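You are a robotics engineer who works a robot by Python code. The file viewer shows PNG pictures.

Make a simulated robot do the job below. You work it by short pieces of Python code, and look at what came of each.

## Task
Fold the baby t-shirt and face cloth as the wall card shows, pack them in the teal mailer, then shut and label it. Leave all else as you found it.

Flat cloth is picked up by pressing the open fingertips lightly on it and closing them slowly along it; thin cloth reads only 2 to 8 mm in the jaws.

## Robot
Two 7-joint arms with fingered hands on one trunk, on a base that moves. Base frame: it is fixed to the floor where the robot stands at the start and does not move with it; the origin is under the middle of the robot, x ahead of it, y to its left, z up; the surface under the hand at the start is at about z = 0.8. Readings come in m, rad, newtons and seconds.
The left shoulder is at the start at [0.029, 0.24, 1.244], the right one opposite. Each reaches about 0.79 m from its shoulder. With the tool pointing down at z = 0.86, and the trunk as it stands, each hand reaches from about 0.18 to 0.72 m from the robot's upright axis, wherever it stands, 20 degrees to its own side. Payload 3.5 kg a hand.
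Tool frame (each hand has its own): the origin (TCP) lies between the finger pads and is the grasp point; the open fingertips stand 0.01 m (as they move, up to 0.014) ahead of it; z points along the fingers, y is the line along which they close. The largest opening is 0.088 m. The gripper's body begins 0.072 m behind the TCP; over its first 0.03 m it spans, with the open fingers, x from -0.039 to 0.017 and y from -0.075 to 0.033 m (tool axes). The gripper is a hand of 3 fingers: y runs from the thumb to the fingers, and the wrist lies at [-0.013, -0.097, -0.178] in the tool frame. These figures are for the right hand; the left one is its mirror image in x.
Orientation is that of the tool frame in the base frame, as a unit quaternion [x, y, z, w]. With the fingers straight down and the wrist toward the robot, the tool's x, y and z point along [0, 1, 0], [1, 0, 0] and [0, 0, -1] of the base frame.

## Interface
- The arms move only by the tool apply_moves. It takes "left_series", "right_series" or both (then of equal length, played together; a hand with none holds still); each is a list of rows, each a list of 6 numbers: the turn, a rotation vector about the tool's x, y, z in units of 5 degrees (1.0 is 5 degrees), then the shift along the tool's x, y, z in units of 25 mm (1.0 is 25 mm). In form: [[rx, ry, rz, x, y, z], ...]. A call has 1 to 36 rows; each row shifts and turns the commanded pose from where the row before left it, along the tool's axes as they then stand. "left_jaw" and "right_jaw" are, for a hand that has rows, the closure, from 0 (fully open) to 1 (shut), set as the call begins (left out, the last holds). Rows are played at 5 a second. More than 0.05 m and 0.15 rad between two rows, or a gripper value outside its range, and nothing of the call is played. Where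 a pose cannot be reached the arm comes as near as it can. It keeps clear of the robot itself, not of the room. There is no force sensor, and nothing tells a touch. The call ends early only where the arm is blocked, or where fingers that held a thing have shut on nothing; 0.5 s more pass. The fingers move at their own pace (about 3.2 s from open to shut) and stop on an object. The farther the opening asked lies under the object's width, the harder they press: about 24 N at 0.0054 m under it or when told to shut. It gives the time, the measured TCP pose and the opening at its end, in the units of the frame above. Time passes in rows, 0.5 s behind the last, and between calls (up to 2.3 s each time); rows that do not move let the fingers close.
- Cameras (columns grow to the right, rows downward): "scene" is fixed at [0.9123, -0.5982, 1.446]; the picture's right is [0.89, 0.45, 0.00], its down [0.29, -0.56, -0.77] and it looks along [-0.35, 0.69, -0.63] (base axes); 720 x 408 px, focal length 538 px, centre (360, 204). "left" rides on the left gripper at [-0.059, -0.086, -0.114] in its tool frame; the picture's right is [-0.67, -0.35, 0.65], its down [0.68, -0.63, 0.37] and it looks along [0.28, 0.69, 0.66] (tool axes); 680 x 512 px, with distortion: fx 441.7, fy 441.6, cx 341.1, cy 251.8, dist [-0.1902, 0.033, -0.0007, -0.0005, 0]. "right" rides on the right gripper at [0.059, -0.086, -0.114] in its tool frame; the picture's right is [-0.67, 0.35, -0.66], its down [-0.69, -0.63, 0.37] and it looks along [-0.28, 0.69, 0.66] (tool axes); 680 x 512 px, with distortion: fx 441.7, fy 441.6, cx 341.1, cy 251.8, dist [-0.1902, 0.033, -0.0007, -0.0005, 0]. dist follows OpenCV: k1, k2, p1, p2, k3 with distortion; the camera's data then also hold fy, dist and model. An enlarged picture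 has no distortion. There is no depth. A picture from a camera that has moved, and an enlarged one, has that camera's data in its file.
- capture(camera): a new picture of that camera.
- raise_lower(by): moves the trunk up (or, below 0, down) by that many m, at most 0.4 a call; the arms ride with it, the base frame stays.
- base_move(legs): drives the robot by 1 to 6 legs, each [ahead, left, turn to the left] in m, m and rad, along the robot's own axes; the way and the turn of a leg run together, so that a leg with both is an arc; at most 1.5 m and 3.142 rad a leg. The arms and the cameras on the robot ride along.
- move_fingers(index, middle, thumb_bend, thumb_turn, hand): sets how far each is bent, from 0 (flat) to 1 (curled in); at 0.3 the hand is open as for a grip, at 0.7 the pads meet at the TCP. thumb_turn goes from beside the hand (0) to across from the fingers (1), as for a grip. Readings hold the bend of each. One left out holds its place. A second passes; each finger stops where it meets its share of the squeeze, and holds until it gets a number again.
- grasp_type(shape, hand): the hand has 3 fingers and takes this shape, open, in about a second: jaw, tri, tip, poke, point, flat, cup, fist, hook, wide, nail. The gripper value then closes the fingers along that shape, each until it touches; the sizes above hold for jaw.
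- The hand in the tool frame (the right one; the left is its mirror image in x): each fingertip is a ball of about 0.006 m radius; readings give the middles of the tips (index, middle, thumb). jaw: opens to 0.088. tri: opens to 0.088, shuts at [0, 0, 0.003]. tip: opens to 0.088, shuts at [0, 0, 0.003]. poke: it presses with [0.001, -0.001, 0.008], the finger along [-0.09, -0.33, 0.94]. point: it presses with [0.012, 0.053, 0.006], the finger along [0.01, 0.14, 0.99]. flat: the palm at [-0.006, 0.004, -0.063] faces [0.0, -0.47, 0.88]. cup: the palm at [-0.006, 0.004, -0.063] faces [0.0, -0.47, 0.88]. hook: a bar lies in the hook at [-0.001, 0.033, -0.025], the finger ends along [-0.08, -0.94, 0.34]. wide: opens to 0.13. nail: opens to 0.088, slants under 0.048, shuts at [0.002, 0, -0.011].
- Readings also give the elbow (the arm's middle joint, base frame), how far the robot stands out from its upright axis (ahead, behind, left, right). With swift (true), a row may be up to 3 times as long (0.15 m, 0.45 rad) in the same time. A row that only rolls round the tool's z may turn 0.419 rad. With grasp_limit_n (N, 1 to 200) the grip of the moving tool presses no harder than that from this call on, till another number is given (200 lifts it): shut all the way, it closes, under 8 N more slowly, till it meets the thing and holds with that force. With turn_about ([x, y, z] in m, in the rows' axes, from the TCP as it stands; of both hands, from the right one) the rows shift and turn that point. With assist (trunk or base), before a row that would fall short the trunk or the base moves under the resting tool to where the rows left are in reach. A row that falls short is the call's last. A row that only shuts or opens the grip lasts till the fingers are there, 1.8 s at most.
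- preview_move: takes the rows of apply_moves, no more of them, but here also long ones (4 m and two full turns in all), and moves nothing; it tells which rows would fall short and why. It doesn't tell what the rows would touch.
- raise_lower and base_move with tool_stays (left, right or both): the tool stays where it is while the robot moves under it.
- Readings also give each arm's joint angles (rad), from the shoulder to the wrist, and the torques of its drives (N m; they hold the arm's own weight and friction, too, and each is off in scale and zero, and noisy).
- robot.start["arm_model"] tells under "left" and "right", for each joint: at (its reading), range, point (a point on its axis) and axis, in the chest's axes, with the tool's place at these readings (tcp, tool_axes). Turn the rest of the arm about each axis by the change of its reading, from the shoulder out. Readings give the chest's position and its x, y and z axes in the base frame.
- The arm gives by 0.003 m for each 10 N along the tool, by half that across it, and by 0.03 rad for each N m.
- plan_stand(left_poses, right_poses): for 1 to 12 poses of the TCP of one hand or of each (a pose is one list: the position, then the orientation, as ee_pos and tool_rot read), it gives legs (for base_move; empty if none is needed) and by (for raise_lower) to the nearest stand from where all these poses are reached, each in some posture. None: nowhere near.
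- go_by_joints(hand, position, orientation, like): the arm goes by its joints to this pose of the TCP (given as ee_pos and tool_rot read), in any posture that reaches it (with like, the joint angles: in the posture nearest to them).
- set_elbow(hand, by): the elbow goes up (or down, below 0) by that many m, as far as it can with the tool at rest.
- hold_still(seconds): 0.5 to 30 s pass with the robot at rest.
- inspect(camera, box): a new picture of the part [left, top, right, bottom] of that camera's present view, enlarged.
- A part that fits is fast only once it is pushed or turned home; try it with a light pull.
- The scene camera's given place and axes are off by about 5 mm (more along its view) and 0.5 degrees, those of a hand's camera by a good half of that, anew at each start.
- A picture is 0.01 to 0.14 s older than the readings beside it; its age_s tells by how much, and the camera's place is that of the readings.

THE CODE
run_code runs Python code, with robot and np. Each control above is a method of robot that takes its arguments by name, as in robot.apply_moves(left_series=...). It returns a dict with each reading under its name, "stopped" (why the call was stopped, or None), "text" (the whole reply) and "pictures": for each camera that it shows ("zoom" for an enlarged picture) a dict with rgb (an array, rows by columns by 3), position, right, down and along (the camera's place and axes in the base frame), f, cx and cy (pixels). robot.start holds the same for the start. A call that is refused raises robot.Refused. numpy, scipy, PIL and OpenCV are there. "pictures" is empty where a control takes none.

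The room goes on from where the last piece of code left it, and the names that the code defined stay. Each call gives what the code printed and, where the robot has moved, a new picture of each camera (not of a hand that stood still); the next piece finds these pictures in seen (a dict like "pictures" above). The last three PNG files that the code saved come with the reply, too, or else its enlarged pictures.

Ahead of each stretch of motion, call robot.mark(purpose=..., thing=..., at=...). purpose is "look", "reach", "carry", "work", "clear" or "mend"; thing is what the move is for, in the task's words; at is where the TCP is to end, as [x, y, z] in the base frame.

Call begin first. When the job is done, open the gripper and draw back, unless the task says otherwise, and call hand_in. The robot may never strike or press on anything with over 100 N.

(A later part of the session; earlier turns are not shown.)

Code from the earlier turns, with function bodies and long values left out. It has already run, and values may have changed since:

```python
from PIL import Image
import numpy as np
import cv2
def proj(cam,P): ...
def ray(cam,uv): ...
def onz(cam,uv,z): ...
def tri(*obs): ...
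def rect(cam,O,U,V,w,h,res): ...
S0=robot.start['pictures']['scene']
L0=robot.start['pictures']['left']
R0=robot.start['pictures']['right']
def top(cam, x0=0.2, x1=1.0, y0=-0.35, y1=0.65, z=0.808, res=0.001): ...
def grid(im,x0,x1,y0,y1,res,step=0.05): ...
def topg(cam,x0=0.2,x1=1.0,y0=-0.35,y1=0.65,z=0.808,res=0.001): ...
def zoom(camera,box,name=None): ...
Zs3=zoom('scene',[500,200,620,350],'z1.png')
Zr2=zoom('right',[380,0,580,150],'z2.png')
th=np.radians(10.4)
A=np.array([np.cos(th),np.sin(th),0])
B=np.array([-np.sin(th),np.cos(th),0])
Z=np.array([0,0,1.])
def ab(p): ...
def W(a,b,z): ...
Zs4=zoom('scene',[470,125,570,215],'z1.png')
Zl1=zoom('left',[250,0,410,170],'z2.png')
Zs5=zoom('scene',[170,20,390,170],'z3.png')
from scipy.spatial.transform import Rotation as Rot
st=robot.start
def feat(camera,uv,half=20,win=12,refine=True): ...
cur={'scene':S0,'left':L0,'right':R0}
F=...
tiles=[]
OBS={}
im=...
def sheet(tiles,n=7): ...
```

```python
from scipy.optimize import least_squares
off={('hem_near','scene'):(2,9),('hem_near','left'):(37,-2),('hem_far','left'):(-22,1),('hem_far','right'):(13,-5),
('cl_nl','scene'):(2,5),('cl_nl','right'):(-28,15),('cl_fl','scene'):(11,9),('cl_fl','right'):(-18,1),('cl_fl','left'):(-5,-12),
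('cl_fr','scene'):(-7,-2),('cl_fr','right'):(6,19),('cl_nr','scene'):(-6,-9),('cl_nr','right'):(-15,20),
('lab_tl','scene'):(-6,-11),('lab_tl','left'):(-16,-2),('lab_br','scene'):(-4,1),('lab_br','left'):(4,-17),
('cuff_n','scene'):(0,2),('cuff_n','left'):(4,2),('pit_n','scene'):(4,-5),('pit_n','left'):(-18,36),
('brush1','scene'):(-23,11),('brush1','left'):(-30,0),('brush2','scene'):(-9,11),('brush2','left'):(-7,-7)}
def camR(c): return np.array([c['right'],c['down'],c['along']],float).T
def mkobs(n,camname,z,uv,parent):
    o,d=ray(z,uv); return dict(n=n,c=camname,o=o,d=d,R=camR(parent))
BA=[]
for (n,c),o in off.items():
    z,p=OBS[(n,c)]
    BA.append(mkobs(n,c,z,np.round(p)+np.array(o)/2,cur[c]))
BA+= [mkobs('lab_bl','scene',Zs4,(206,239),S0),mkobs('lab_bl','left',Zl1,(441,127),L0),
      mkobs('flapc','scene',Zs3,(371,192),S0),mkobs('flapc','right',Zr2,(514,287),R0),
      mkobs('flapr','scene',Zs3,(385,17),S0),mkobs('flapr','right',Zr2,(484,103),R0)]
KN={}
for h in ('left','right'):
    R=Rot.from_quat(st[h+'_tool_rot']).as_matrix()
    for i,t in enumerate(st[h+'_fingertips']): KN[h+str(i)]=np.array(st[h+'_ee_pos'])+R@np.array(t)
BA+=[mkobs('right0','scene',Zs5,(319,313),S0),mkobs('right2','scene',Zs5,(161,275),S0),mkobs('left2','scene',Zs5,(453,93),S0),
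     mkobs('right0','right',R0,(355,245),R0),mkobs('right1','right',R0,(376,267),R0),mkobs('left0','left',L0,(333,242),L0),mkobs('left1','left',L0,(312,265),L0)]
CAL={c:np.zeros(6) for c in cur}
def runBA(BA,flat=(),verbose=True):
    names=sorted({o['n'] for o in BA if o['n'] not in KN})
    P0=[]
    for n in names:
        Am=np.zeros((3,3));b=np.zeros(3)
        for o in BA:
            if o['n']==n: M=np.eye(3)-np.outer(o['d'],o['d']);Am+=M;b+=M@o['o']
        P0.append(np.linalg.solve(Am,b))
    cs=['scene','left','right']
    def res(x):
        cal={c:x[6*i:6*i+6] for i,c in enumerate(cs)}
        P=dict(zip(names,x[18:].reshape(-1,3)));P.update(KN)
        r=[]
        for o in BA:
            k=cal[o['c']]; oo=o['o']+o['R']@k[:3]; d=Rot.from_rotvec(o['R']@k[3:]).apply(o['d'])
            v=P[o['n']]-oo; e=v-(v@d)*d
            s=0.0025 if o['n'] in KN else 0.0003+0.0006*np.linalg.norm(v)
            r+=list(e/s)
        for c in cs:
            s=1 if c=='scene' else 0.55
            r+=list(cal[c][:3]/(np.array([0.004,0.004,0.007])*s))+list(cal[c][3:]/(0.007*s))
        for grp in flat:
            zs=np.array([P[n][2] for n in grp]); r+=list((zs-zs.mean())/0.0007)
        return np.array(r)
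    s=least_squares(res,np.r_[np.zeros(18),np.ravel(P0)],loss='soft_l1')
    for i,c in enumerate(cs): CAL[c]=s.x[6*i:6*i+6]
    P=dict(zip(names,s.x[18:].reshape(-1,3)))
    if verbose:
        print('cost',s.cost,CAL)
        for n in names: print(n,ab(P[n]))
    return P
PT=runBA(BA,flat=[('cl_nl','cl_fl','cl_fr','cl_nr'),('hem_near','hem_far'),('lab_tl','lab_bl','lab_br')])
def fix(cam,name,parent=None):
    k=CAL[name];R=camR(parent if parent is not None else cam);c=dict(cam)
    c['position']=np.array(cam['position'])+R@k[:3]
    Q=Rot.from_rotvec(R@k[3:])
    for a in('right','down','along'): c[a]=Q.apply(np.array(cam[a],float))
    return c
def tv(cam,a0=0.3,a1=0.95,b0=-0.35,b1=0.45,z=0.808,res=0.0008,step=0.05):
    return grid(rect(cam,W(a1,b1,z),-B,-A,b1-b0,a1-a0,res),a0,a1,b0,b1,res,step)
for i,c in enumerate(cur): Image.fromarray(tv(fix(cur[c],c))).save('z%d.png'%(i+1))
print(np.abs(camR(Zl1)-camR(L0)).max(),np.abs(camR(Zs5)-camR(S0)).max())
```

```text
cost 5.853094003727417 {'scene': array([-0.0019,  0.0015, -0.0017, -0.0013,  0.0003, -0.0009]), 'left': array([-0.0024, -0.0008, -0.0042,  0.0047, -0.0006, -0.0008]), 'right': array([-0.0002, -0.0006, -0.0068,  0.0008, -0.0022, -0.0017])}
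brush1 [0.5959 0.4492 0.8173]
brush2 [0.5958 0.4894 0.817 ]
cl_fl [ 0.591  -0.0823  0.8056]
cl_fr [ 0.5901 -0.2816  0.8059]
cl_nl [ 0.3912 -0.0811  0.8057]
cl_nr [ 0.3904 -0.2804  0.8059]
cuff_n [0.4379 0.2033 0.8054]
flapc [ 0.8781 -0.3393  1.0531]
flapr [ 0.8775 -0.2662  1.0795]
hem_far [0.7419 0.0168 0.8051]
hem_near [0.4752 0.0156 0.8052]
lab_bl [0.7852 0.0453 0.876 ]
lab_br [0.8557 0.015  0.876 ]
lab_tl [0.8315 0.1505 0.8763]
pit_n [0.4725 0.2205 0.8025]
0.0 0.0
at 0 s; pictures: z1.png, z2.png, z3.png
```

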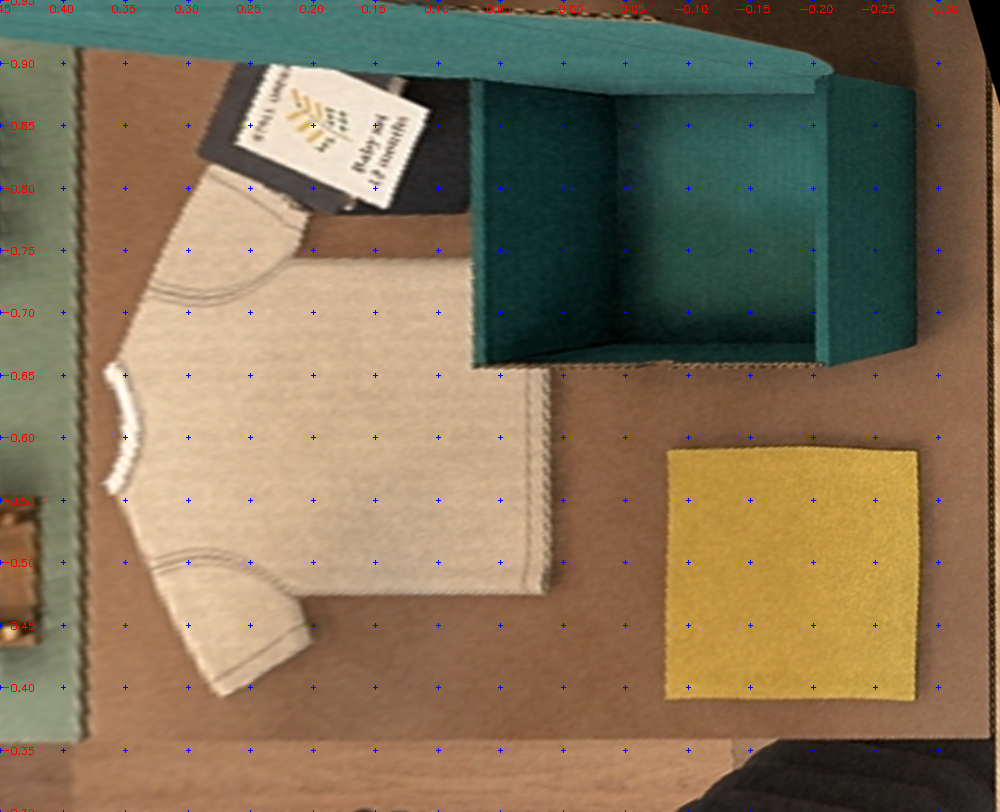

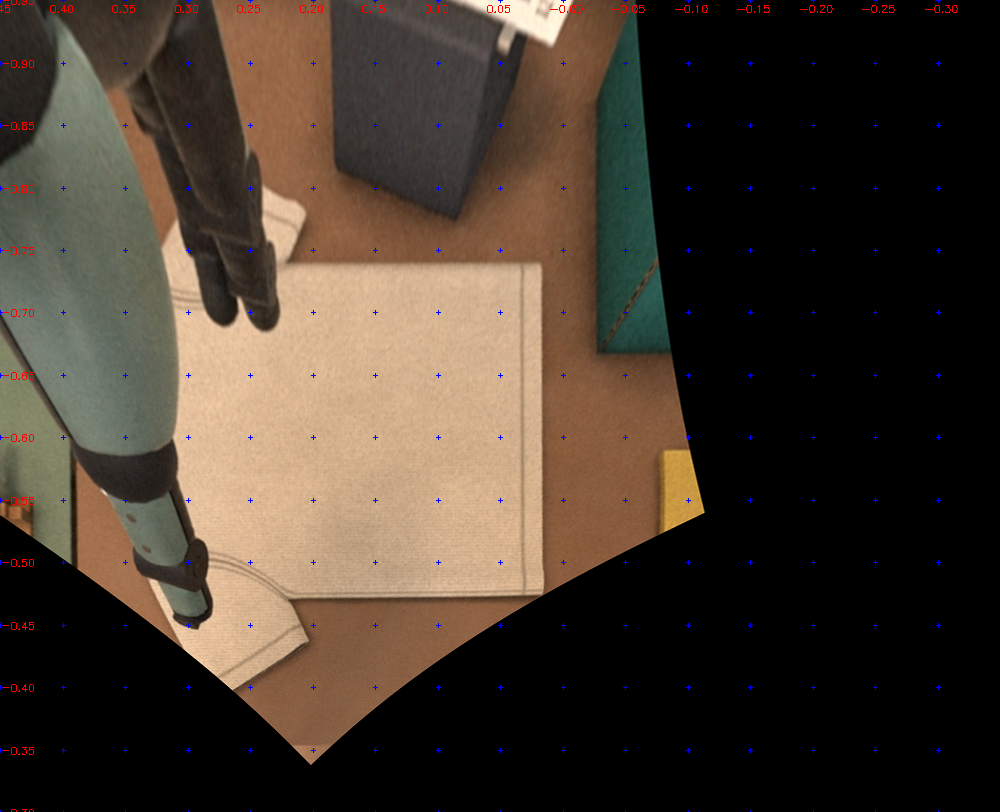

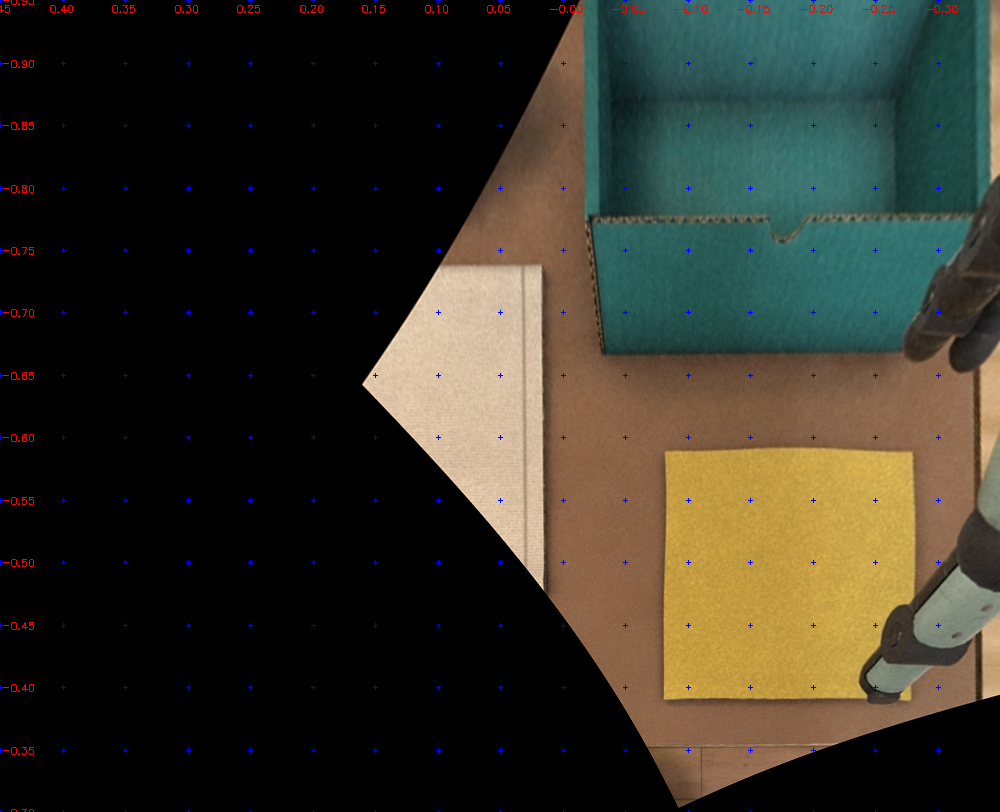

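```python
AM=st['arm_model']
def fk_chest(h,q):
    m=AM[h];R=np.eye(3);t=np.zeros(3);pts=[];axs=[]
    for i in range(7):
        p=np.array(m['point'][i]);ax=np.array(m['axis'][i]);ax=ax/np.linalg.norm(ax)
        pts.append(R@p+t);axs.append(R@ax)
        Ri=Rot.from_rotvec(ax*(q[i]-m['at'][i])).as_matrix()
        t=t+R@(p-Ri@p);R=R@Ri
    return R@np.array(m['tcp'])+t,R@np.array(m['tool_axes']).T,np.array(pts),np.array(axs)
print(np.array(AM['left']['tool_axes']),st['chest axes'])
def chest(s): return np.array(s['chest position']),np.array(s['chest axes']).T
for h in('left','right'):
    p,R,pts,_=fk_chest(h,st[h+'_joint angles']);cp,cR=chest(st)
    print(cp+cR@p,st[h+'_ee_pos'],cp+cR@pts[3],st[h+'_elbow']); print(cR@R); print(cp+cR.T@p)
def TR(yaw=0,pitch=0,roll=0):
    # yaw about z from table axis a (deg); pitch>0: fingers point forward; roll>0: fingers point to the hand's left
    R0=np.array([[0,1,0],[1,0,0],[0,0,-1.]])
    return Rot.from_euler('z',np.degrees(th)+yaw,degrees=True).as_matrix()@Rot.from_euler('y',-pitch,degrees=True).as_matrix()@Rot.from_euler('x',roll,degrees=True).as_matrix()@R0
def pose(a,b,z,R): return list(W(a,b,z))+list(Rot.from_matrix(R).as_quat())
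for nm,L,Rr in [('far fold',[pose(0.80,0.245,0.81,TR()),pose(0.43,0.245,0.81,TR())],[pose(0.73,0.035,0.81,TR()),pose(0.48,0.035,0.81,TR())]),
    ('box',[pose(0.8,-0.08,0.83,TR())],[pose(0.8,-0.23,0.83,TR())]),
    ('lid',[pose(0.88,0.0,1.03,TR(0,30))],[pose(0.88,-0.31,1.03,TR(0,30))])]:
    print(nm,robot.plan_stand(left_poses=L,right_poses=Rr)['text'])
im=S0['rgb'].copy()
for r,c in((0.15,(255,0,0)),(0.2,(0,255,0)),(0.25,(0,128,255))):
  for z in (0.1,0.5,0.8):
    t=np.linspace(0,2*np.pi,100);P=np.c_[r*np.cos(t),r*np.sin(t),z+0*t]
    cv2.polylines(im,[np.round(proj(S0,P)).astype(np.int32)],True,c,1)
Image.fromarray(im).resize((1440,816)).save('z1.png')
```

```text
[[-0.0007  1.      0.0026]
 [ 0.9987  0.0006  0.0504]
 [ 0.0504  0.0026 -0.9987]] [[0.9987, 0.0, -0.0512], [0.0, 1.0, -0.0009], [0.0512, 0.0009, 0.9987]]
[0.4031 0.2913 0.987 ] [0.4047, 0.2921, 0.985] [0.1031 0.3231 0.9627] [0.103, 0.323, 0.963]
[[-0.001   1.     -0.0009]
 [ 1.      0.0011  0.001 ]
 [ 0.0011 -0.0009 -1.    ]]
[0.4272 0.2918 1.0314]
[ 0.4286 -0.0692  1.0275] [0.4305, -0.068, 1.0257] [ 0.1695 -0.169   0.9845] [0.17, -0.169, 0.985]
[[ 0.0013  1.      0.0016]
 [ 1.     -0.0013 -0.0007]
 [-0.0007  0.0016 -1.    ]]
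[ 0.4485 -0.0689  1.0737]
far fold legs: [[0.075, 0.375, 0.0], [0.0, 0.0, -0.262]]
by: -0.2
box legs: [[0.225, 0.0, 0.0]]
by: -0.2
lid legs: [[0.225, 0.0, 0.0]]
by: -0.2
at 0 s; pictures: scene, z1.png
```

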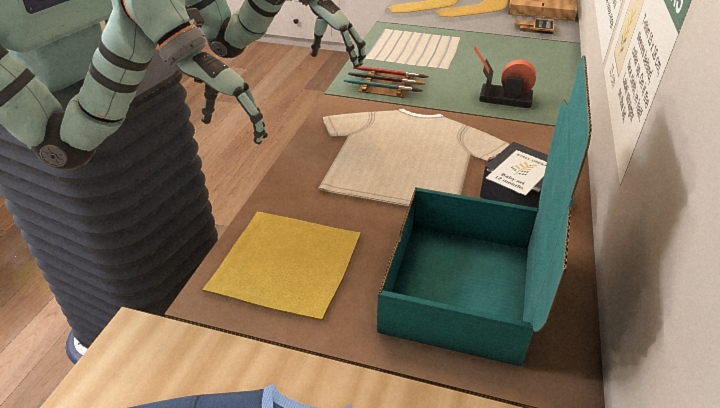

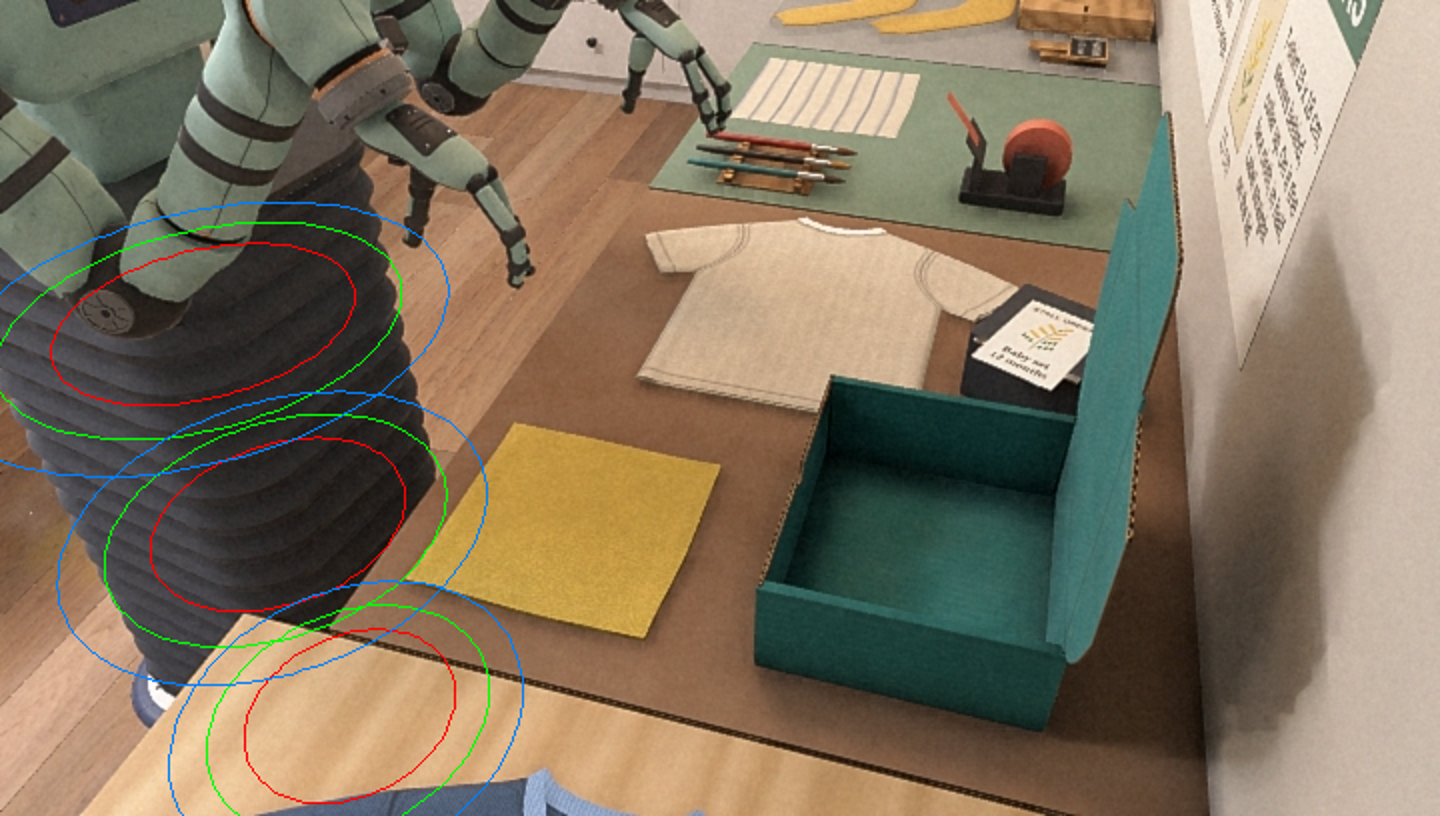

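```python
z1=zoom('scene',[0,150,280,408],'z1.png')
z2=zoom('right',[0,390,220,512],'z2.png')
z3=zoom('scene',[200,0,480,130],'z3.png')
for uv in [(10,432),(100,475),(200,510)]: print(ab(onz(fix(R0,'right'),uv,0.0)),ab(onz(fix(R0,'right'),uv,0.8)))
for z in (0.05,0.15,0.25): print(onz(S0,(67,348),z))
print(robot.preview_move(right_series=[[0,0,0,0,10,8]])['text'])
print(robot.preview_move(right_series=[[0,0,0,-5,12,8]])['text'])
print(robot.preview_move(right_series=[[0,0,0,-5,16,8]])['text'])
```

```text
[ 0.3912 -0.0944  0.    ] [ 0.3518 -0.0757  0.8   ]
[ 0.3951 -0.3186  0.    ] [ 0.353  -0.1433  0.8   ]
[ 0.4102 -0.588   0.    ] [ 0.3575 -0.2245  0.8   ]
[-0.3491 -0.1106  0.05  ]
[-0.2588 -0.1455  0.15  ]
[-0.1684 -0.1805  0.25  ]
right hand would fall short: row 1 (row 1: the arm is stretched; short by 0.025 m and 0.0 rad; the last pose is in reach with the trunk moved by -0.15 m; with assist the robot looks for a place from which the rows are in reach)
right fingertips at the last pose, as now bent (base frame): [[0.729, -0.064, 0.825], [0.73, -0.078, 0.824], [0.63, -0.069, 0.826]]
right hand would fall short: row 1 (row 1: the arm is stretched; short by 0.055 m and 0.0 rad; the last pose is in reach with the trunk moved by -0.15 m; with assist the robot looks for a place from which the rows are in reach)
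right fingertips at the last pose, as now bent (base frame): [[0.778, -0.189, 0.825], [0.779, -0.203, 0.824], [0.679, -0.194, 0.826]]
right hand would fall short: row 1 (row 1: the arm is stretched; short by 0.153 m and 0.0 rad; the last pose is in reach with the trunk moved by -0.25 m; with assist the robot looks for a place from which the rows are in reach)
right fingertips at the last pose, as now bent (base frame): [[0.878, -0.189, 0.825], [0.879, -0.203, 0.824], [0.779, -0.194, 0.826]]
at 0 s; pictures: scene, z1.png, z2.png, z3.png
```

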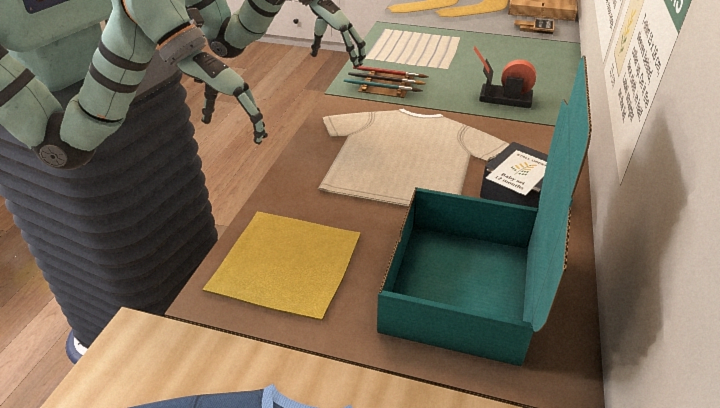

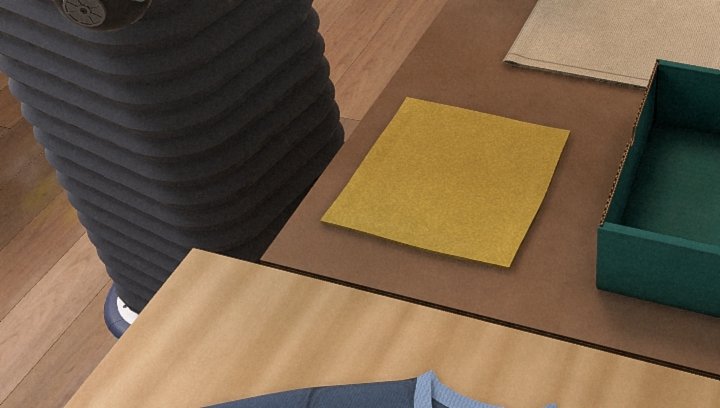

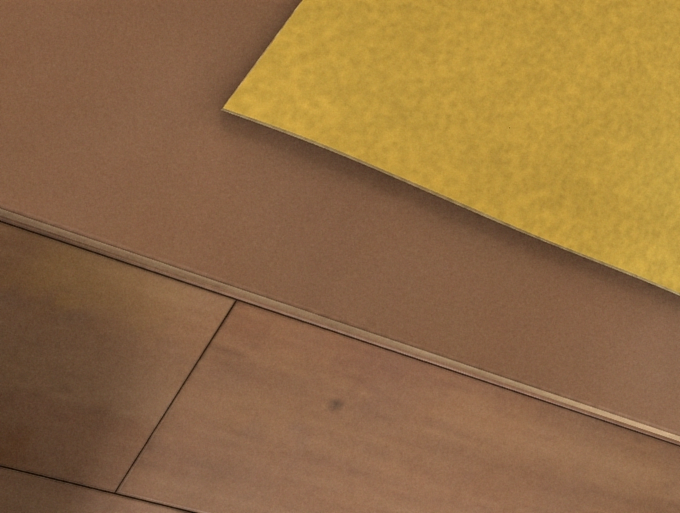

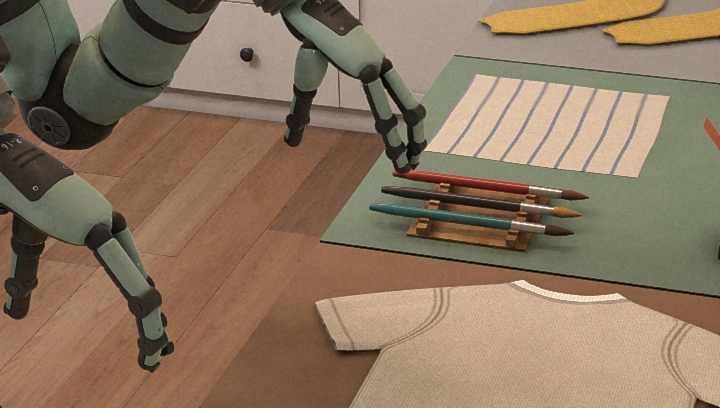

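```python
import re
last=dict(st)
CMD={h:(np.array(st[h+'_ee_pos']),Rot.from_quat(st[h+'_tool_rot']).as_matrix()) for h in('left','right')}
def row(p0,R0,p1,R1):
    return list(Rot.from_matrix(R0.T@R1).as_rotvec()/np.radians(5))+list(R0.T@(p1-p0)/0.025)
R00=np.array([[0,1,0],[1,0,0],[0,0,-1.]])
for z,Rt in ((0.81,R00),(1.0,R00)):
  for x in np.arange(0.64,1.0,0.03):
    t=robot.preview_move(right_series=[row(*CMD['right'],np.array([x,-0.24,z]),Rt)])['text']
    m=re.search(r'\(row 1.*?\)',t)
    print(z,round(x,2),m.group(0)[:150] if m else t[:80])
```

```text
0.81 0.64 every row is in reach
right fingertips at the last pose, as now bent (base frame
0.81 0.67 every row is in reach
right fingertips at the last pose, as now bent (base frame
0.81 0.7 (row 1: the arm is stretched; short by 0.032 m and 0.0 rad; the last pose is in reach with the trunk moved by -0.15 m; with assist the robot looks for
0.81 0.73 (row 1: the arm is stretched; short by 0.063 m and 0.0 rad; the last pose is in reach with the trunk moved by -0.15 m; with assist the robot looks for
0.81 0.76 (row 1: the arm is stretched; short by 0.093 m and 0.0 rad; the last pose is in reach with the trunk moved by -0.2 m; with assist the robot looks for 
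0.81 0.79 (row 1: the arm is stretched; short by 0.122 m and 0.0 rad; the last pose is in reach with the trunk moved by -0.25 m; with assist the robot looks for
0.81 0.82 (row 1: the arm is stretched; short by 0.151 m and 0.0 rad; the last pose is in reach with the trunk moved by -0.25 m; with assist the robot looks for
0.81 0.85 (row 1: the arm is stretched; short by 0.18 m and 0.0 rad; the last pose is in reach with the trunk moved by -0.3 m; with assist the robot looks for a
0.81 0.88 (row 1: the arm is stretched; short by 0.21 m and 0.0 rad; no clear posture reaches the last pose from here; it does with the base 0.1 m ahead and 0.0
0.81 0.91 (row 1: the arm is stretched; short by 0.238 m and 0.0 rad; no clear posture reaches the last pose from here; it does with the base 0.1 m ahead and 0.
0.81 0.94 (row 1: the arm is stretched; short by 0.267 m and 0.0 rad; no clear posture reaches the last pose from here; it does with the base 0.2 m ahead and 0.
0.81 0.97 (row 1: the arm is stretched; short by 0.296 m and 0.0 rad; no clear posture reaches the last pose from here; it does with the base 0.2 m ahead and 0.
1.0 0.64 every row is in reach
right fingertips at the last pose, as now bent (base frame
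1.0 0.67 every row is in reach
right fingertips at the last pose, as now bent (base frame
1.0 0.7 every row is in reach
right fingertips at the last pose, as now bent (base frame
1.0 0.73 every row is in reach
right fingertips at the last pose, as now bent (base frame
1.0 0.76 (row 1: the arm is stretched; short by 0.036 m and 0.0 rad; the last pose is in reach with the trunk moved by -0.1 m; with assist the robot looks for 
1.0 0.79 (row 1: the arm is stretched; short by 0.069 m and 0.0 rad; the last pose is in reach with the trunk moved by -0.2 m; with assist the robot looks for 
1.0 0.82 (row 1: the arm is stretched; short by 0.1 m and 0.0 rad; no clear posture reaches the last pose from here; it does with the base 0.1 m ahead and 0.0 
1.0 0.85 (row 1: the arm is stretched; short by 0.132 m and 0.0 rad; no clear posture reaches the last pose from here; it does with the base 0.1 m ahead and 0.
1.0 0.88 (row 1: the arm is stretched; short by 0.163 m and 0.0 rad; no clear posture reaches the last pose from here; it does with the base 0.2 m ahead and 0.
1.0 0.91 (row 1: the arm is stretched; short by 0.194 m and 0.0 rad; no clear posture reaches the last pose from here; it does with the base 0.2 m ahead and 0.
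1.0 0.94 (row 1: the arm is stretched; short by 0.225 m and 0.0 rad; no clear posture reaches the last pose from here; it does with the base 0.2 m ahead and 0.
1.0 0.97 (row 1: the arm is stretched; short by 0.256 m and 0.0 rad; no clear posture reaches the last pose from here; it does with the base 0.3 m ahead and 0.
at 0 s; pictures: scene
```

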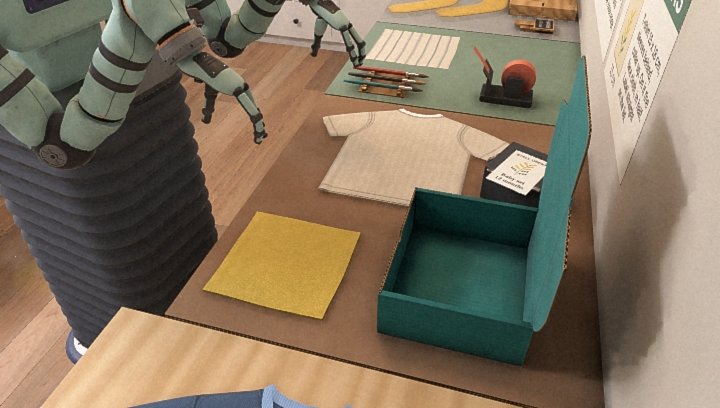

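```python
z1=zoom('scene',[305,160,425,228],'z1.png')
z2=zoom('scene',[310,95,430,163],'z2.png')
z3=zoom('right',[0,30,190,230],'z3.png')
```

```text
at 0 s; pictures: z1.png, z2.png, z3.png
```

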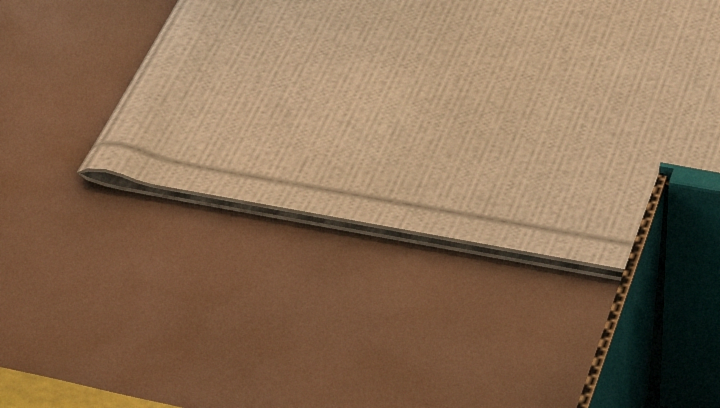

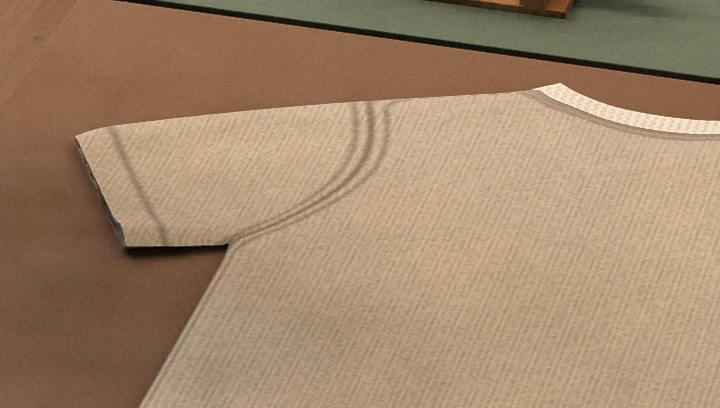

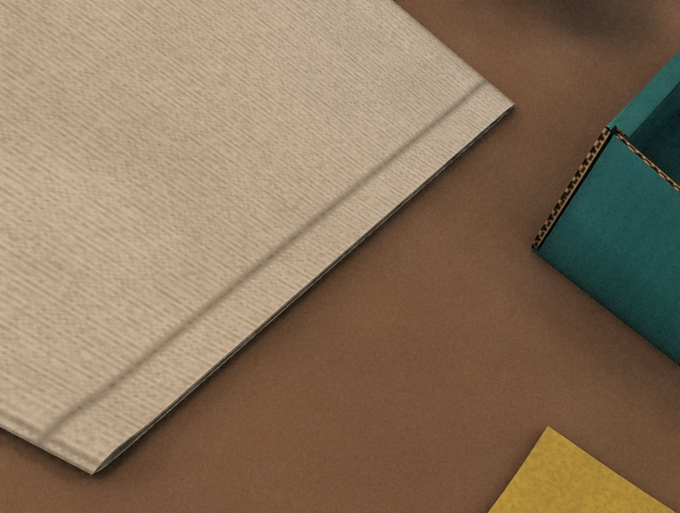

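```python
HIST=[]
def sync(r,hands=('left','right')):
    for h in hands: CMD[h]=(np.array(r[h+'_ee_pos']),Rot.from_quat(r[h+'_tool_rot']).as_matrix())
def keep(r):
    global last
    last=dict(last);last.update({k:v for k,v in r.items() if k!='pictures'})
    for c,p in r.get('pictures',{}).items(): HIST.append((r['time_s'],c,p))
    return r
def tips(h,s=None):
    s=s or last;R=Rot.from_quat(s[h+'_tool_rot']).as_matrix()
    return np.array([ab(np.array(s[h+'_ee_pos'])+R@np.array(t)) for t in s[h+'_fingertips']])
def report(hands=('left','right'),full=False):
    s=last;print('t',s['time_s'],'stopped',s['stopped'])
    for h in hands:
        p=np.array(s[h+'_ee_pos']);R=Rot.from_quat(s[h+'_tool_rot']).as_matrix()
        print(h,'tcp',ab(p),'err',ab(p-CMD[h][0]),'rot err',np.degrees(Rot.from_matrix(CMD[h][1].T@R).as_rotvec()).round(1),'w',s[h+'_gripper_width'],'bend',s[h+'_bend'],'elbow',ab(s[h+'_elbow']))
        print('   tips',tips(h).round(4).tolist(),'tool',s[h+'_fingertips'])
        if full: print('   q',s[h+'_joint angles'],'tau',s[h+'_joint torques'])
    if full:
        x,y,hd=s['robot x, y, heading'];print('base',ab([x,y,0]),np.degrees(hd),'chest',ab(s['chest position']),s['chest axes'],s['stands out'],s['trunk travel left (down, up)'])
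def leg_to(a,b,hd):
    x,y,h0=last['robot x, y, heading'];d=W(a,b,0)[:2]-np.array([x,y]);t=hd-h0
    c,s_=np.cos(h0+t/2),np.sin(h0+t/2);k=1 if abs(t)<1e-4 else (t/2)/np.sin(t/2)
    return [float(k*(c*d[0]+s_*d[1])),float(k*(-s_*d[0]+c*d[1])),float(t)]
robot.mark(purpose='reach',thing='baby t-shirt',at=[float(v) for v in W(0.56,0.07,1.025)])
lg=leg_to(0.13,0.14,th);print(lg)
r=keep(robot.base_move(legs=[lg]));sync(r);print(r['text'][:300]);report(full=True)
```

```text
[0.11805309986630375, 0.14979535012840162, 0.17951424220741027]
time_s: 2.4
left_ee_pos: [0.4483, 0.5174, 0.9871]
left_tool_rot: [0.641, 0.768, 0.001, -0.001]
left_gripper_width: 0.0876
left_shape: jaw
left_bend: [0.3, 0.3, 0.3, 0.97]
left_fingertips: [[-0.0048, 0.0492, 0.0019], [0.0091, 0.0505, 0.0035], [0.0002, -0.0495, 0.0008]]
left_joint angles: [0.199, 0.27
t 2.4 stopped None
left tcp [0.5343 0.428  0.9871] err [0. 0. 0.] rot err [0. 0. 0.] w 0.0876 bend [0.3, 0.3, 0.3, 0.97] elbow [0.2353 0.4621 0.963 ]
   tips [[0.5835, 0.4231, 0.9852], [0.5849, 0.437, 0.9836], [0.4848, 0.4283, 0.9863]] tool [[-0.0048, 0.0492, 0.0019], [0.0091, 0.0505, 0.0035], [0.0002, -0.0495, 0.0008]]
   q [0.199, 0.272, 0.168, 2.293, 1.114, -2.271, 0.92] tau [6.94, 3.12, 1.48, 3.07, -0.04, 0.12, 0.11]
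right tcp [0.5597 0.0683 1.0266] err [0. 0. 0.] rot err [0. 0. 0.] w 0.0876 bend [0.3, 0.3, 0.3, 0.97] elbow [ 0.3106 -0.0468  0.986 ]
   tips [[0.6088, 0.0727, 1.025], [0.6096, 0.0589, 1.0238], [0.5098, 0.0682, 1.0249]] tool [[0.0046, 0.0491, 0.0017], [-0.0092, 0.0499, 0.0029], [-0.0002, -0.0499, 0.0016]]
   q [0.506, -0.096, -0.346, 2.117, 0.805, -2.576, 1.412] tau [8.77, -1.79, 0.67, 3.49, -0.11, 0.11, 0.11]
base [0.1343 0.1428 0.    ] 10.485127650894064 chest [0.1164 0.138  1.2453] [[0.9826, 0.1792, -0.0486], [-0.1793, 0.9838, 0.0019], [0.0481, 0.0068, 0.9988]] [0.49, 0.26, 0.38, 0.31] [-0.321, 0.134]
at 2 s; pictures: scene, right, left
```

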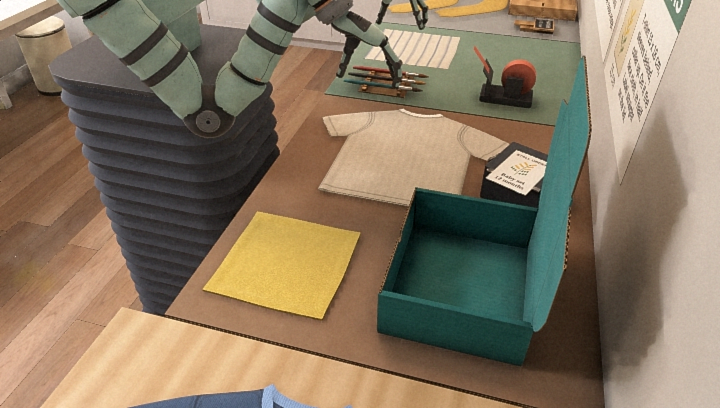

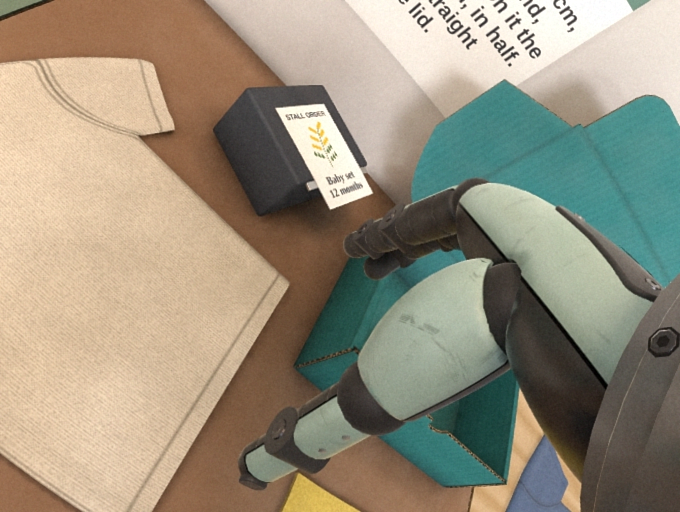

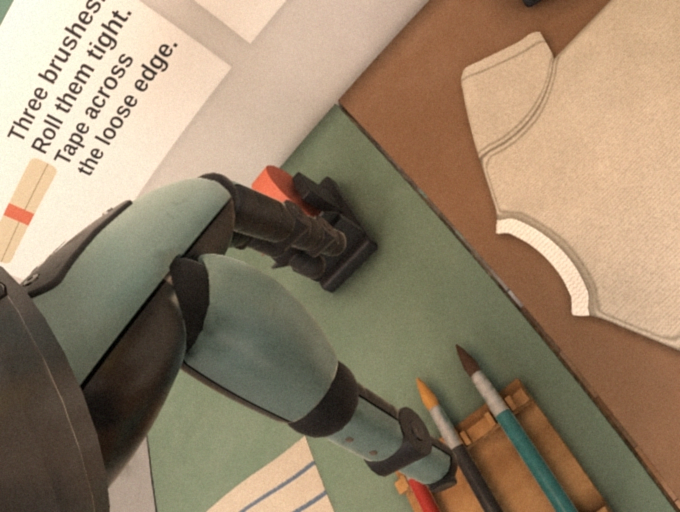

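```python
S1,L1,R1=seen['scene'],seen['left'],seen['right']
a=tv(fix(L1,'left'),0.35,0.95,-0.05,0.45,0.806,0.001);b=tv(fix(R1,'right'),0.35,0.95,-0.05,0.45,0.806,0.001)
Image.fromarray(np.hstack([a,b])).save('z1.png')
def fv(cam,a=0.877,b0=-0.38,b1=0.08,z0=0.85,z1=1.2,res=0.0008):
    return grid(rect(cam,W(a,b1,z1),-B,-Z,b1-b0,z1-z0,res),z0,z1,b0,b1,res)
Image.fromarray(np.hstack([fv(fix(R1,'right')),fv(fix(R0,'right'))])).save('z2.png')
Zb=zoom('scene',[30,20,330,190],'z3.png')
Zlab=zoom('right',[200,70,400,220])
for uv in [(50,75),(190,140),(272,88)]: print([ab(onz(fix(S1,'scene'),uv,z)) for z in (0.8,0.85,0.9)])
```

```text
[array([-0.384 ,  0.2859,  0.8   ]), array([-0.2933,  0.2053,  0.85  ]), array([-0.2025,  0.1247,  0.9   ])]
[array([0.1409, 0.1073, 0.8   ]), array([0.191 , 0.0405, 0.85  ]), array([ 0.2411, -0.0263,  0.9   ])]
[array([0.215 , 0.3866, 0.8   ]), array([0.2594, 0.2982, 0.85  ]), array([0.3038, 0.2098, 0.9   ])]
at 2 s; pictures: z1.png, z2.png, z3.png
```

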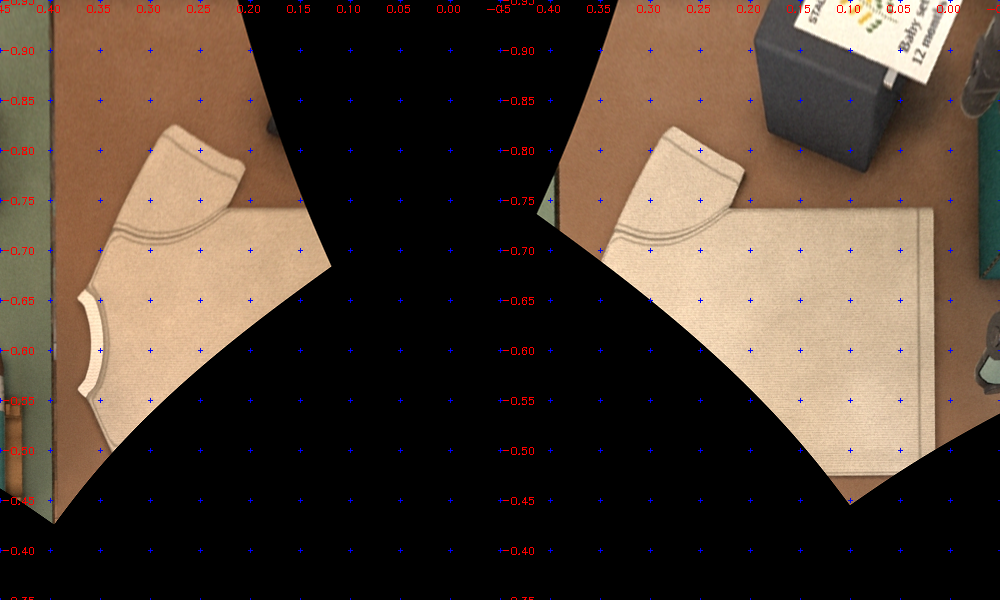

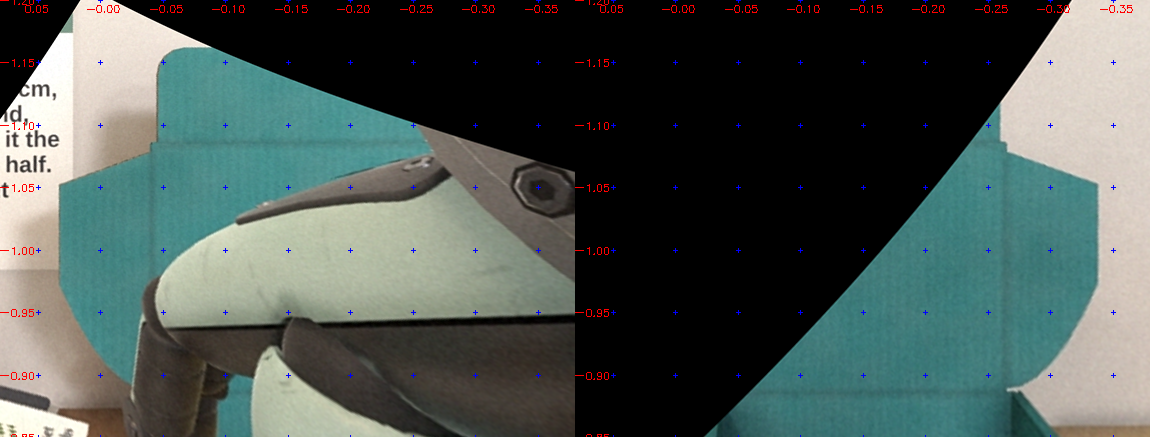

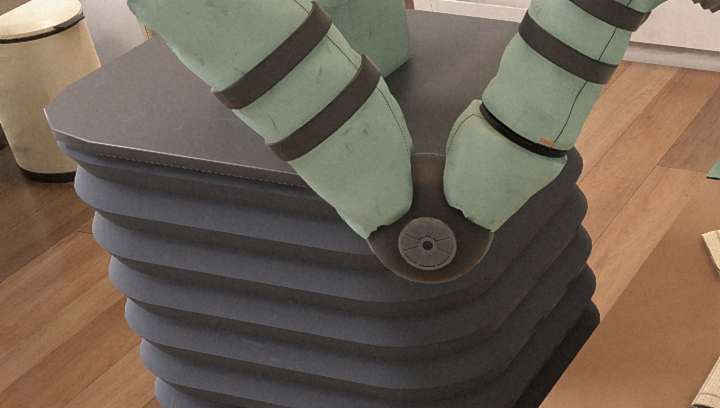

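```python
from scipy.interpolate import PchipInterpolator, CubicSpline
from scipy.spatial.transform import Slerp
def P(a,b,z,yaw=0,pitch=0,roll=0): return (W(a,b,z),TR(yaw,pitch,roll))
def path(h,wps,ns,start=None):
    # wps: list of (p,R); ns: rows per segment. smooth monotone interpolation, eased ends
    p0,R0=start or CMD[h]
    T=np.r_[0,np.cumsum(ns)].astype(float)
    ps=np.array([ab(p0)]+[ab(w[0]) for w in wps])
    Rm=wps[len(wps)//2][1]
    rv=np.array([Rot.from_matrix(R@Rm.T).as_rotvec() for R in [R0]+[w[1] for w in wps]])
    Y=np.c_[ps,rv]
    from scipy.interpolate import CubicHermiteSpline
    if len(T)>2: d=PchipInterpolator(T,Y).derivative()(T)
    else: d=np.zeros_like(Y)
    d[0]=0.5*(Y[1]-Y[0])/(T[1]-T[0]); d[-1]=0.3*(Y[-1]-Y[-2])/(T[-1]-T[-2])
    f=CubicHermiteSpline(T,Y,d)
    out=[]
    for t in range(1,int(T[-1])+1):
        y=f(t); out.append((W(*y[:3]),Rot.from_rotvec(y[3:]).as_matrix()@Rm))
    return out
def rows_of(h,poses,start=None):
    p,R=start or CMD[h];rs=[]
    for q,Q in poses: rs.append([float(v) for v in row(p,R,q,Q)]);p,R=q,Q
    return rs
def chk(rs):
    r=np.array(rs);return round(float(np.linalg.norm(r[:,3:],axis=1).max()*0.025),3),round(float(np.linalg.norm(r[:,:3],axis=1).max()*np.radians(5)),3)
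def prev(L=None,R=None):
    kw={}
    if L: kw['left_series']=rows_of('left',L)
    if R: kw['right_series']=rows_of('right',R)
    t=robot.preview_move(**kw)['text'];print({k:(len(v),chk(v)) for k,v in kw.items()},t);return t
def go(L=None,R=None,lj=None,rj=None,quiet=False,**extra):
    kw=dict(extra)
    if L: kw['left_series']=rows_of('left',L)
    if R: kw['right_series']=rows_of('right',R)
    if lj is not None: kw['left_jaw']=float(lj)
    if rj is not None: kw['right_jaw']=float(rj)
    r=keep(robot.apply_moves(**kw))
    hs=[h for h,v in(('left',L),('right',R)) if v]
    if L: CMD['left']=L[-1]
    if R: CMD['right']=R[-1]
    if r['stopped']: print('STOPPED',r['stopped'])
    extra_txt=[l for l in r['text'].split('\n') if not re.match(r'^(time_s|left_|right_|trunk travel|robot x|stands out|chest )',l)]
    if extra_txt: print(extra_txt)
    if not quiet: report(hs)
    if r['stopped']: raise RuntimeError('stopped: %s'%r['stopped'])
    return r
def jaw(w): return 1-w/0.088
def mark(purpose,thing,a,b,z): robot.mark(purpose=purpose,thing=thing,at=[float(v) for v in W(a,b,z)])
mark('reach','baby t-shirt',0.56,0.068,0.947)
r=keep(robot.raise_lower(by=-0.08));sync(r);report(full=True)
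Lp=path('left',[P(0.70,0.31,0.89,-12),P(0.787,0.25,0.84,-20)],[6,5])
Rp=path('right',[P(0.67,0.05,0.89,0),P(0.73,0.04,0.84,0)],[6,5])
prev(Lp+[P(0.787,0.25,0.81,-20)],Rp+[P(0.73,0.04,0.81,0)])
```

```text
t 4.0 stopped None
left tcp [0.5366 0.4309 0.9055] err [0. 0. 0.] rot err [0. 0. 0.] w 0.0876 bend [0.3, 0.3, 0.3, 0.97] elbow [0.2335 0.5855 0.945 ]
   tips [[0.5858, 0.4261, 0.9035], [0.5871, 0.44, 0.9019], [0.4871, 0.4311, 0.9048]] tool [[-0.0048, 0.0492, 0.0019], [0.0091, 0.0505, 0.0035], [0.0002, -0.0495, 0.0008]]
   q [0.18, 0.764, -0.026, 2.374, 1.216, -1.986, 1.23] tau [5.21, 5.1, 3.42, 2.02, -0.25, 0.19, 0.05]
right tcp [0.5618 0.0715 0.9463] err [0. 0. 0.] rot err [0. 0. 0.] w 0.0876 bend [0.3, 0.3, 0.3, 0.97] elbow [ 0.3347 -0.0655  0.9   ]
   tips [[0.6109, 0.0759, 0.9446], [0.6117, 0.0621, 0.9434], [0.5119, 0.0714, 0.9447]] tool [[0.0046, 0.0491, 0.0017], [-0.0092, 0.0499, 0.0029], [-0.0002, -0.0499, 0.0016]]
   q [0.578, -0.016, -0.405, 2.201, 1.023, -2.775, 1.676] tau [7.85, -1.96, 1.21, 2.34, -0.13, -0.05, 0.03]
base [0.1342 0.1426 0.    ] 10.485127650894064 chest [0.141  0.1417 1.165 ] [[0.9764, 0.1775, -0.1229], [-0.179, 0.9838, -0.0014], [0.1206, 0.0234, 0.9924]] [0.49, 0.26, 0.52, 0.3] [-0.241, 0.214]
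{'left_series': (12, (0.04, 0.041)), 'right_series': (12, (0.03, 0.001))} every row is in reach
left fingertips at the last pose, as now bent (base frame): [[0.776, 0.373, 0.81], [0.779, 0.387, 0.809], [0.679, 0.395, 0.81]]
right fingertips at the last pose, as now bent (base frame): [[0.758, 0.184, 0.809], [0.761, 0.171, 0.808], [0.661, 0.162, 0.81]]
at 4 s; pictures: scene, right, left
```

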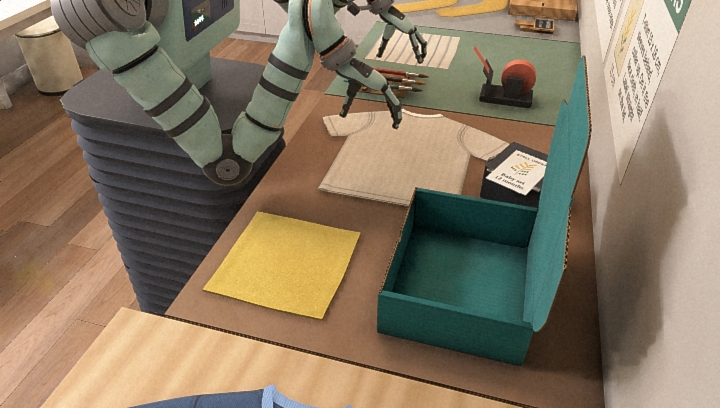

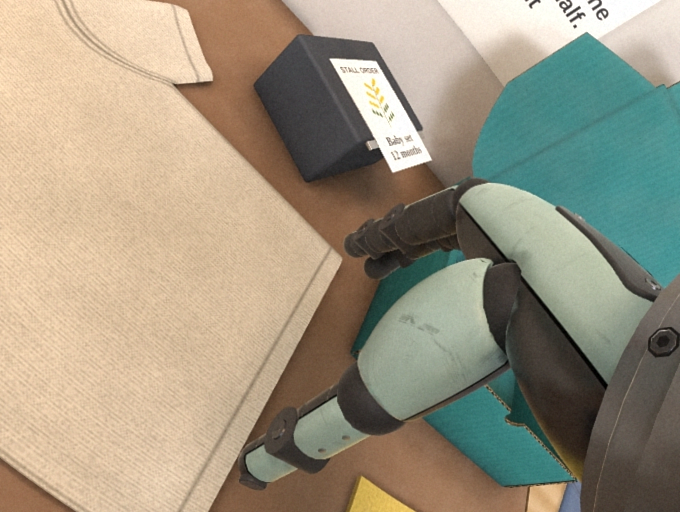

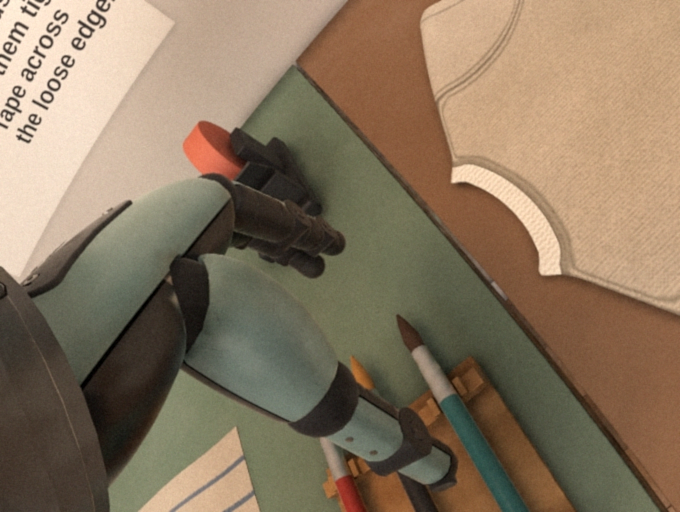

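```python
mark('reach','baby t-shirt',0.73,0.04,0.83)
Lp=path('left',[P(0.70,0.31,0.885,-12),P(0.787,0.25,0.83,-20)],[7,6])
Rp=path('right',[P(0.68,0.05,0.885,0),P(0.73,0.04,0.83,0)],[7,6])
r=go(Lp,Rp,lj=jaw(0.034),rj=jaw(0.029));report(full=True)
```

```text
["left joints allow a turn about the tool's z of: [0.873, -1.396]", "right joints allow a turn about the tool's z of: [1.571, -1.745]"]
t 8.0 stopped None
left tcp [0.7874 0.2486 0.8298] err [ 0.0004 -0.0014 -0.0002] rot err [ 0.2 -0.   0.2] w 0.0338 bend [0.55, 0.55, 0.55, 1.0] elbow [0.4388 0.4187 0.991 ]
   tips [[0.8071, 0.2353, 0.8268], [0.8118, 0.2492, 0.8262], [0.7661, 0.2566, 0.827]] tool [[-0.0057, 0.0231, 0.0029], [0.0089, 0.0227, 0.0035], [0.0001, -0.0228, 0.0029]]
right tcp [0.7291 0.0394 0.8302] err [-0.0009 -0.0006  0.0002] rot err [0.1 0.2 0.2] w 0.0288 bend [0.56, 0.56, 0.56, 1.0] elbow [ 0.4092 -0.1524  0.96  ]
   tips [[0.7501, 0.0445, 0.8258], [0.7499, 0.0301, 0.8263], [0.7085, 0.039, 0.8278]] tool [[0.0051, 0.021, 0.0044], [-0.0093, 0.0208, 0.0038], [-0.0005, -0.0206, 0.0025]]
t 8.0 stopped None
left tcp [0.7874 0.2486 0.8298] err [ 0.0004 -0.0014 -0.0002] rot err [ 0.2 -0.   0.2] w 0.0338 bend [0.55, 0.55, 0.55, 1.0] elbow [0.4388 0.4187 0.991 ]
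   tips [[0.8071, 0.2353, 0.8268], [0.8118, 0.2492, 0.8262], [0.7661, 0.2566, 0.827]] tool [[-0.0057, 0.0231, 0.0029], [0.0089, 0.0227, 0.0035], [0.0001, -0.0228, 0.0029]]
   q [0.965, 0.332, -0.468, 1.094, 0.895, -1.272, 0.532] tau [14.39, 2.36, 3.27, 3.53, -0.05, 0.27, 0.08]
right tcp [0.7291 0.0394 0.8302] err [-0.0009 -0.0006  0.0002] rot err [0.1 0.2 0.2] w 0.0288 bend [0.56, 0.56, 0.56, 1.0] elbow [ 0.4092 -0.1524  0.96  ]
   tips [[0.7501, 0.0445, 0.8258], [0.7499, 0.0301, 0.8263], [0.7085, 0.039, 0.8278]] tool [[0.0051, 0.021, 0.0044], [-0.0093, 0.0208, 0.0038], [-0.0005, -0.0206, 0.0025]]
   q [0.833, 0.347, -0.572, 1.449, 0.726, -1.602, 1.223] tau [12.87, 2.1, 3.49, 3.34, -0.16, 0.2, 0.1]
base [0.1342 0.1426 0.    ] 10.485127650894064 chest [0.1431 0.14   1.1643] [[0.9761, 0.1776, -0.1254], [-0.179, 0.9838, 0.0], [0.1233, 0.0225, 0.9921]] [0.71, 0.26, 0.36, 0.37] [-0.241, 0.214]
at 8 s; pictures: scene, right, left
```

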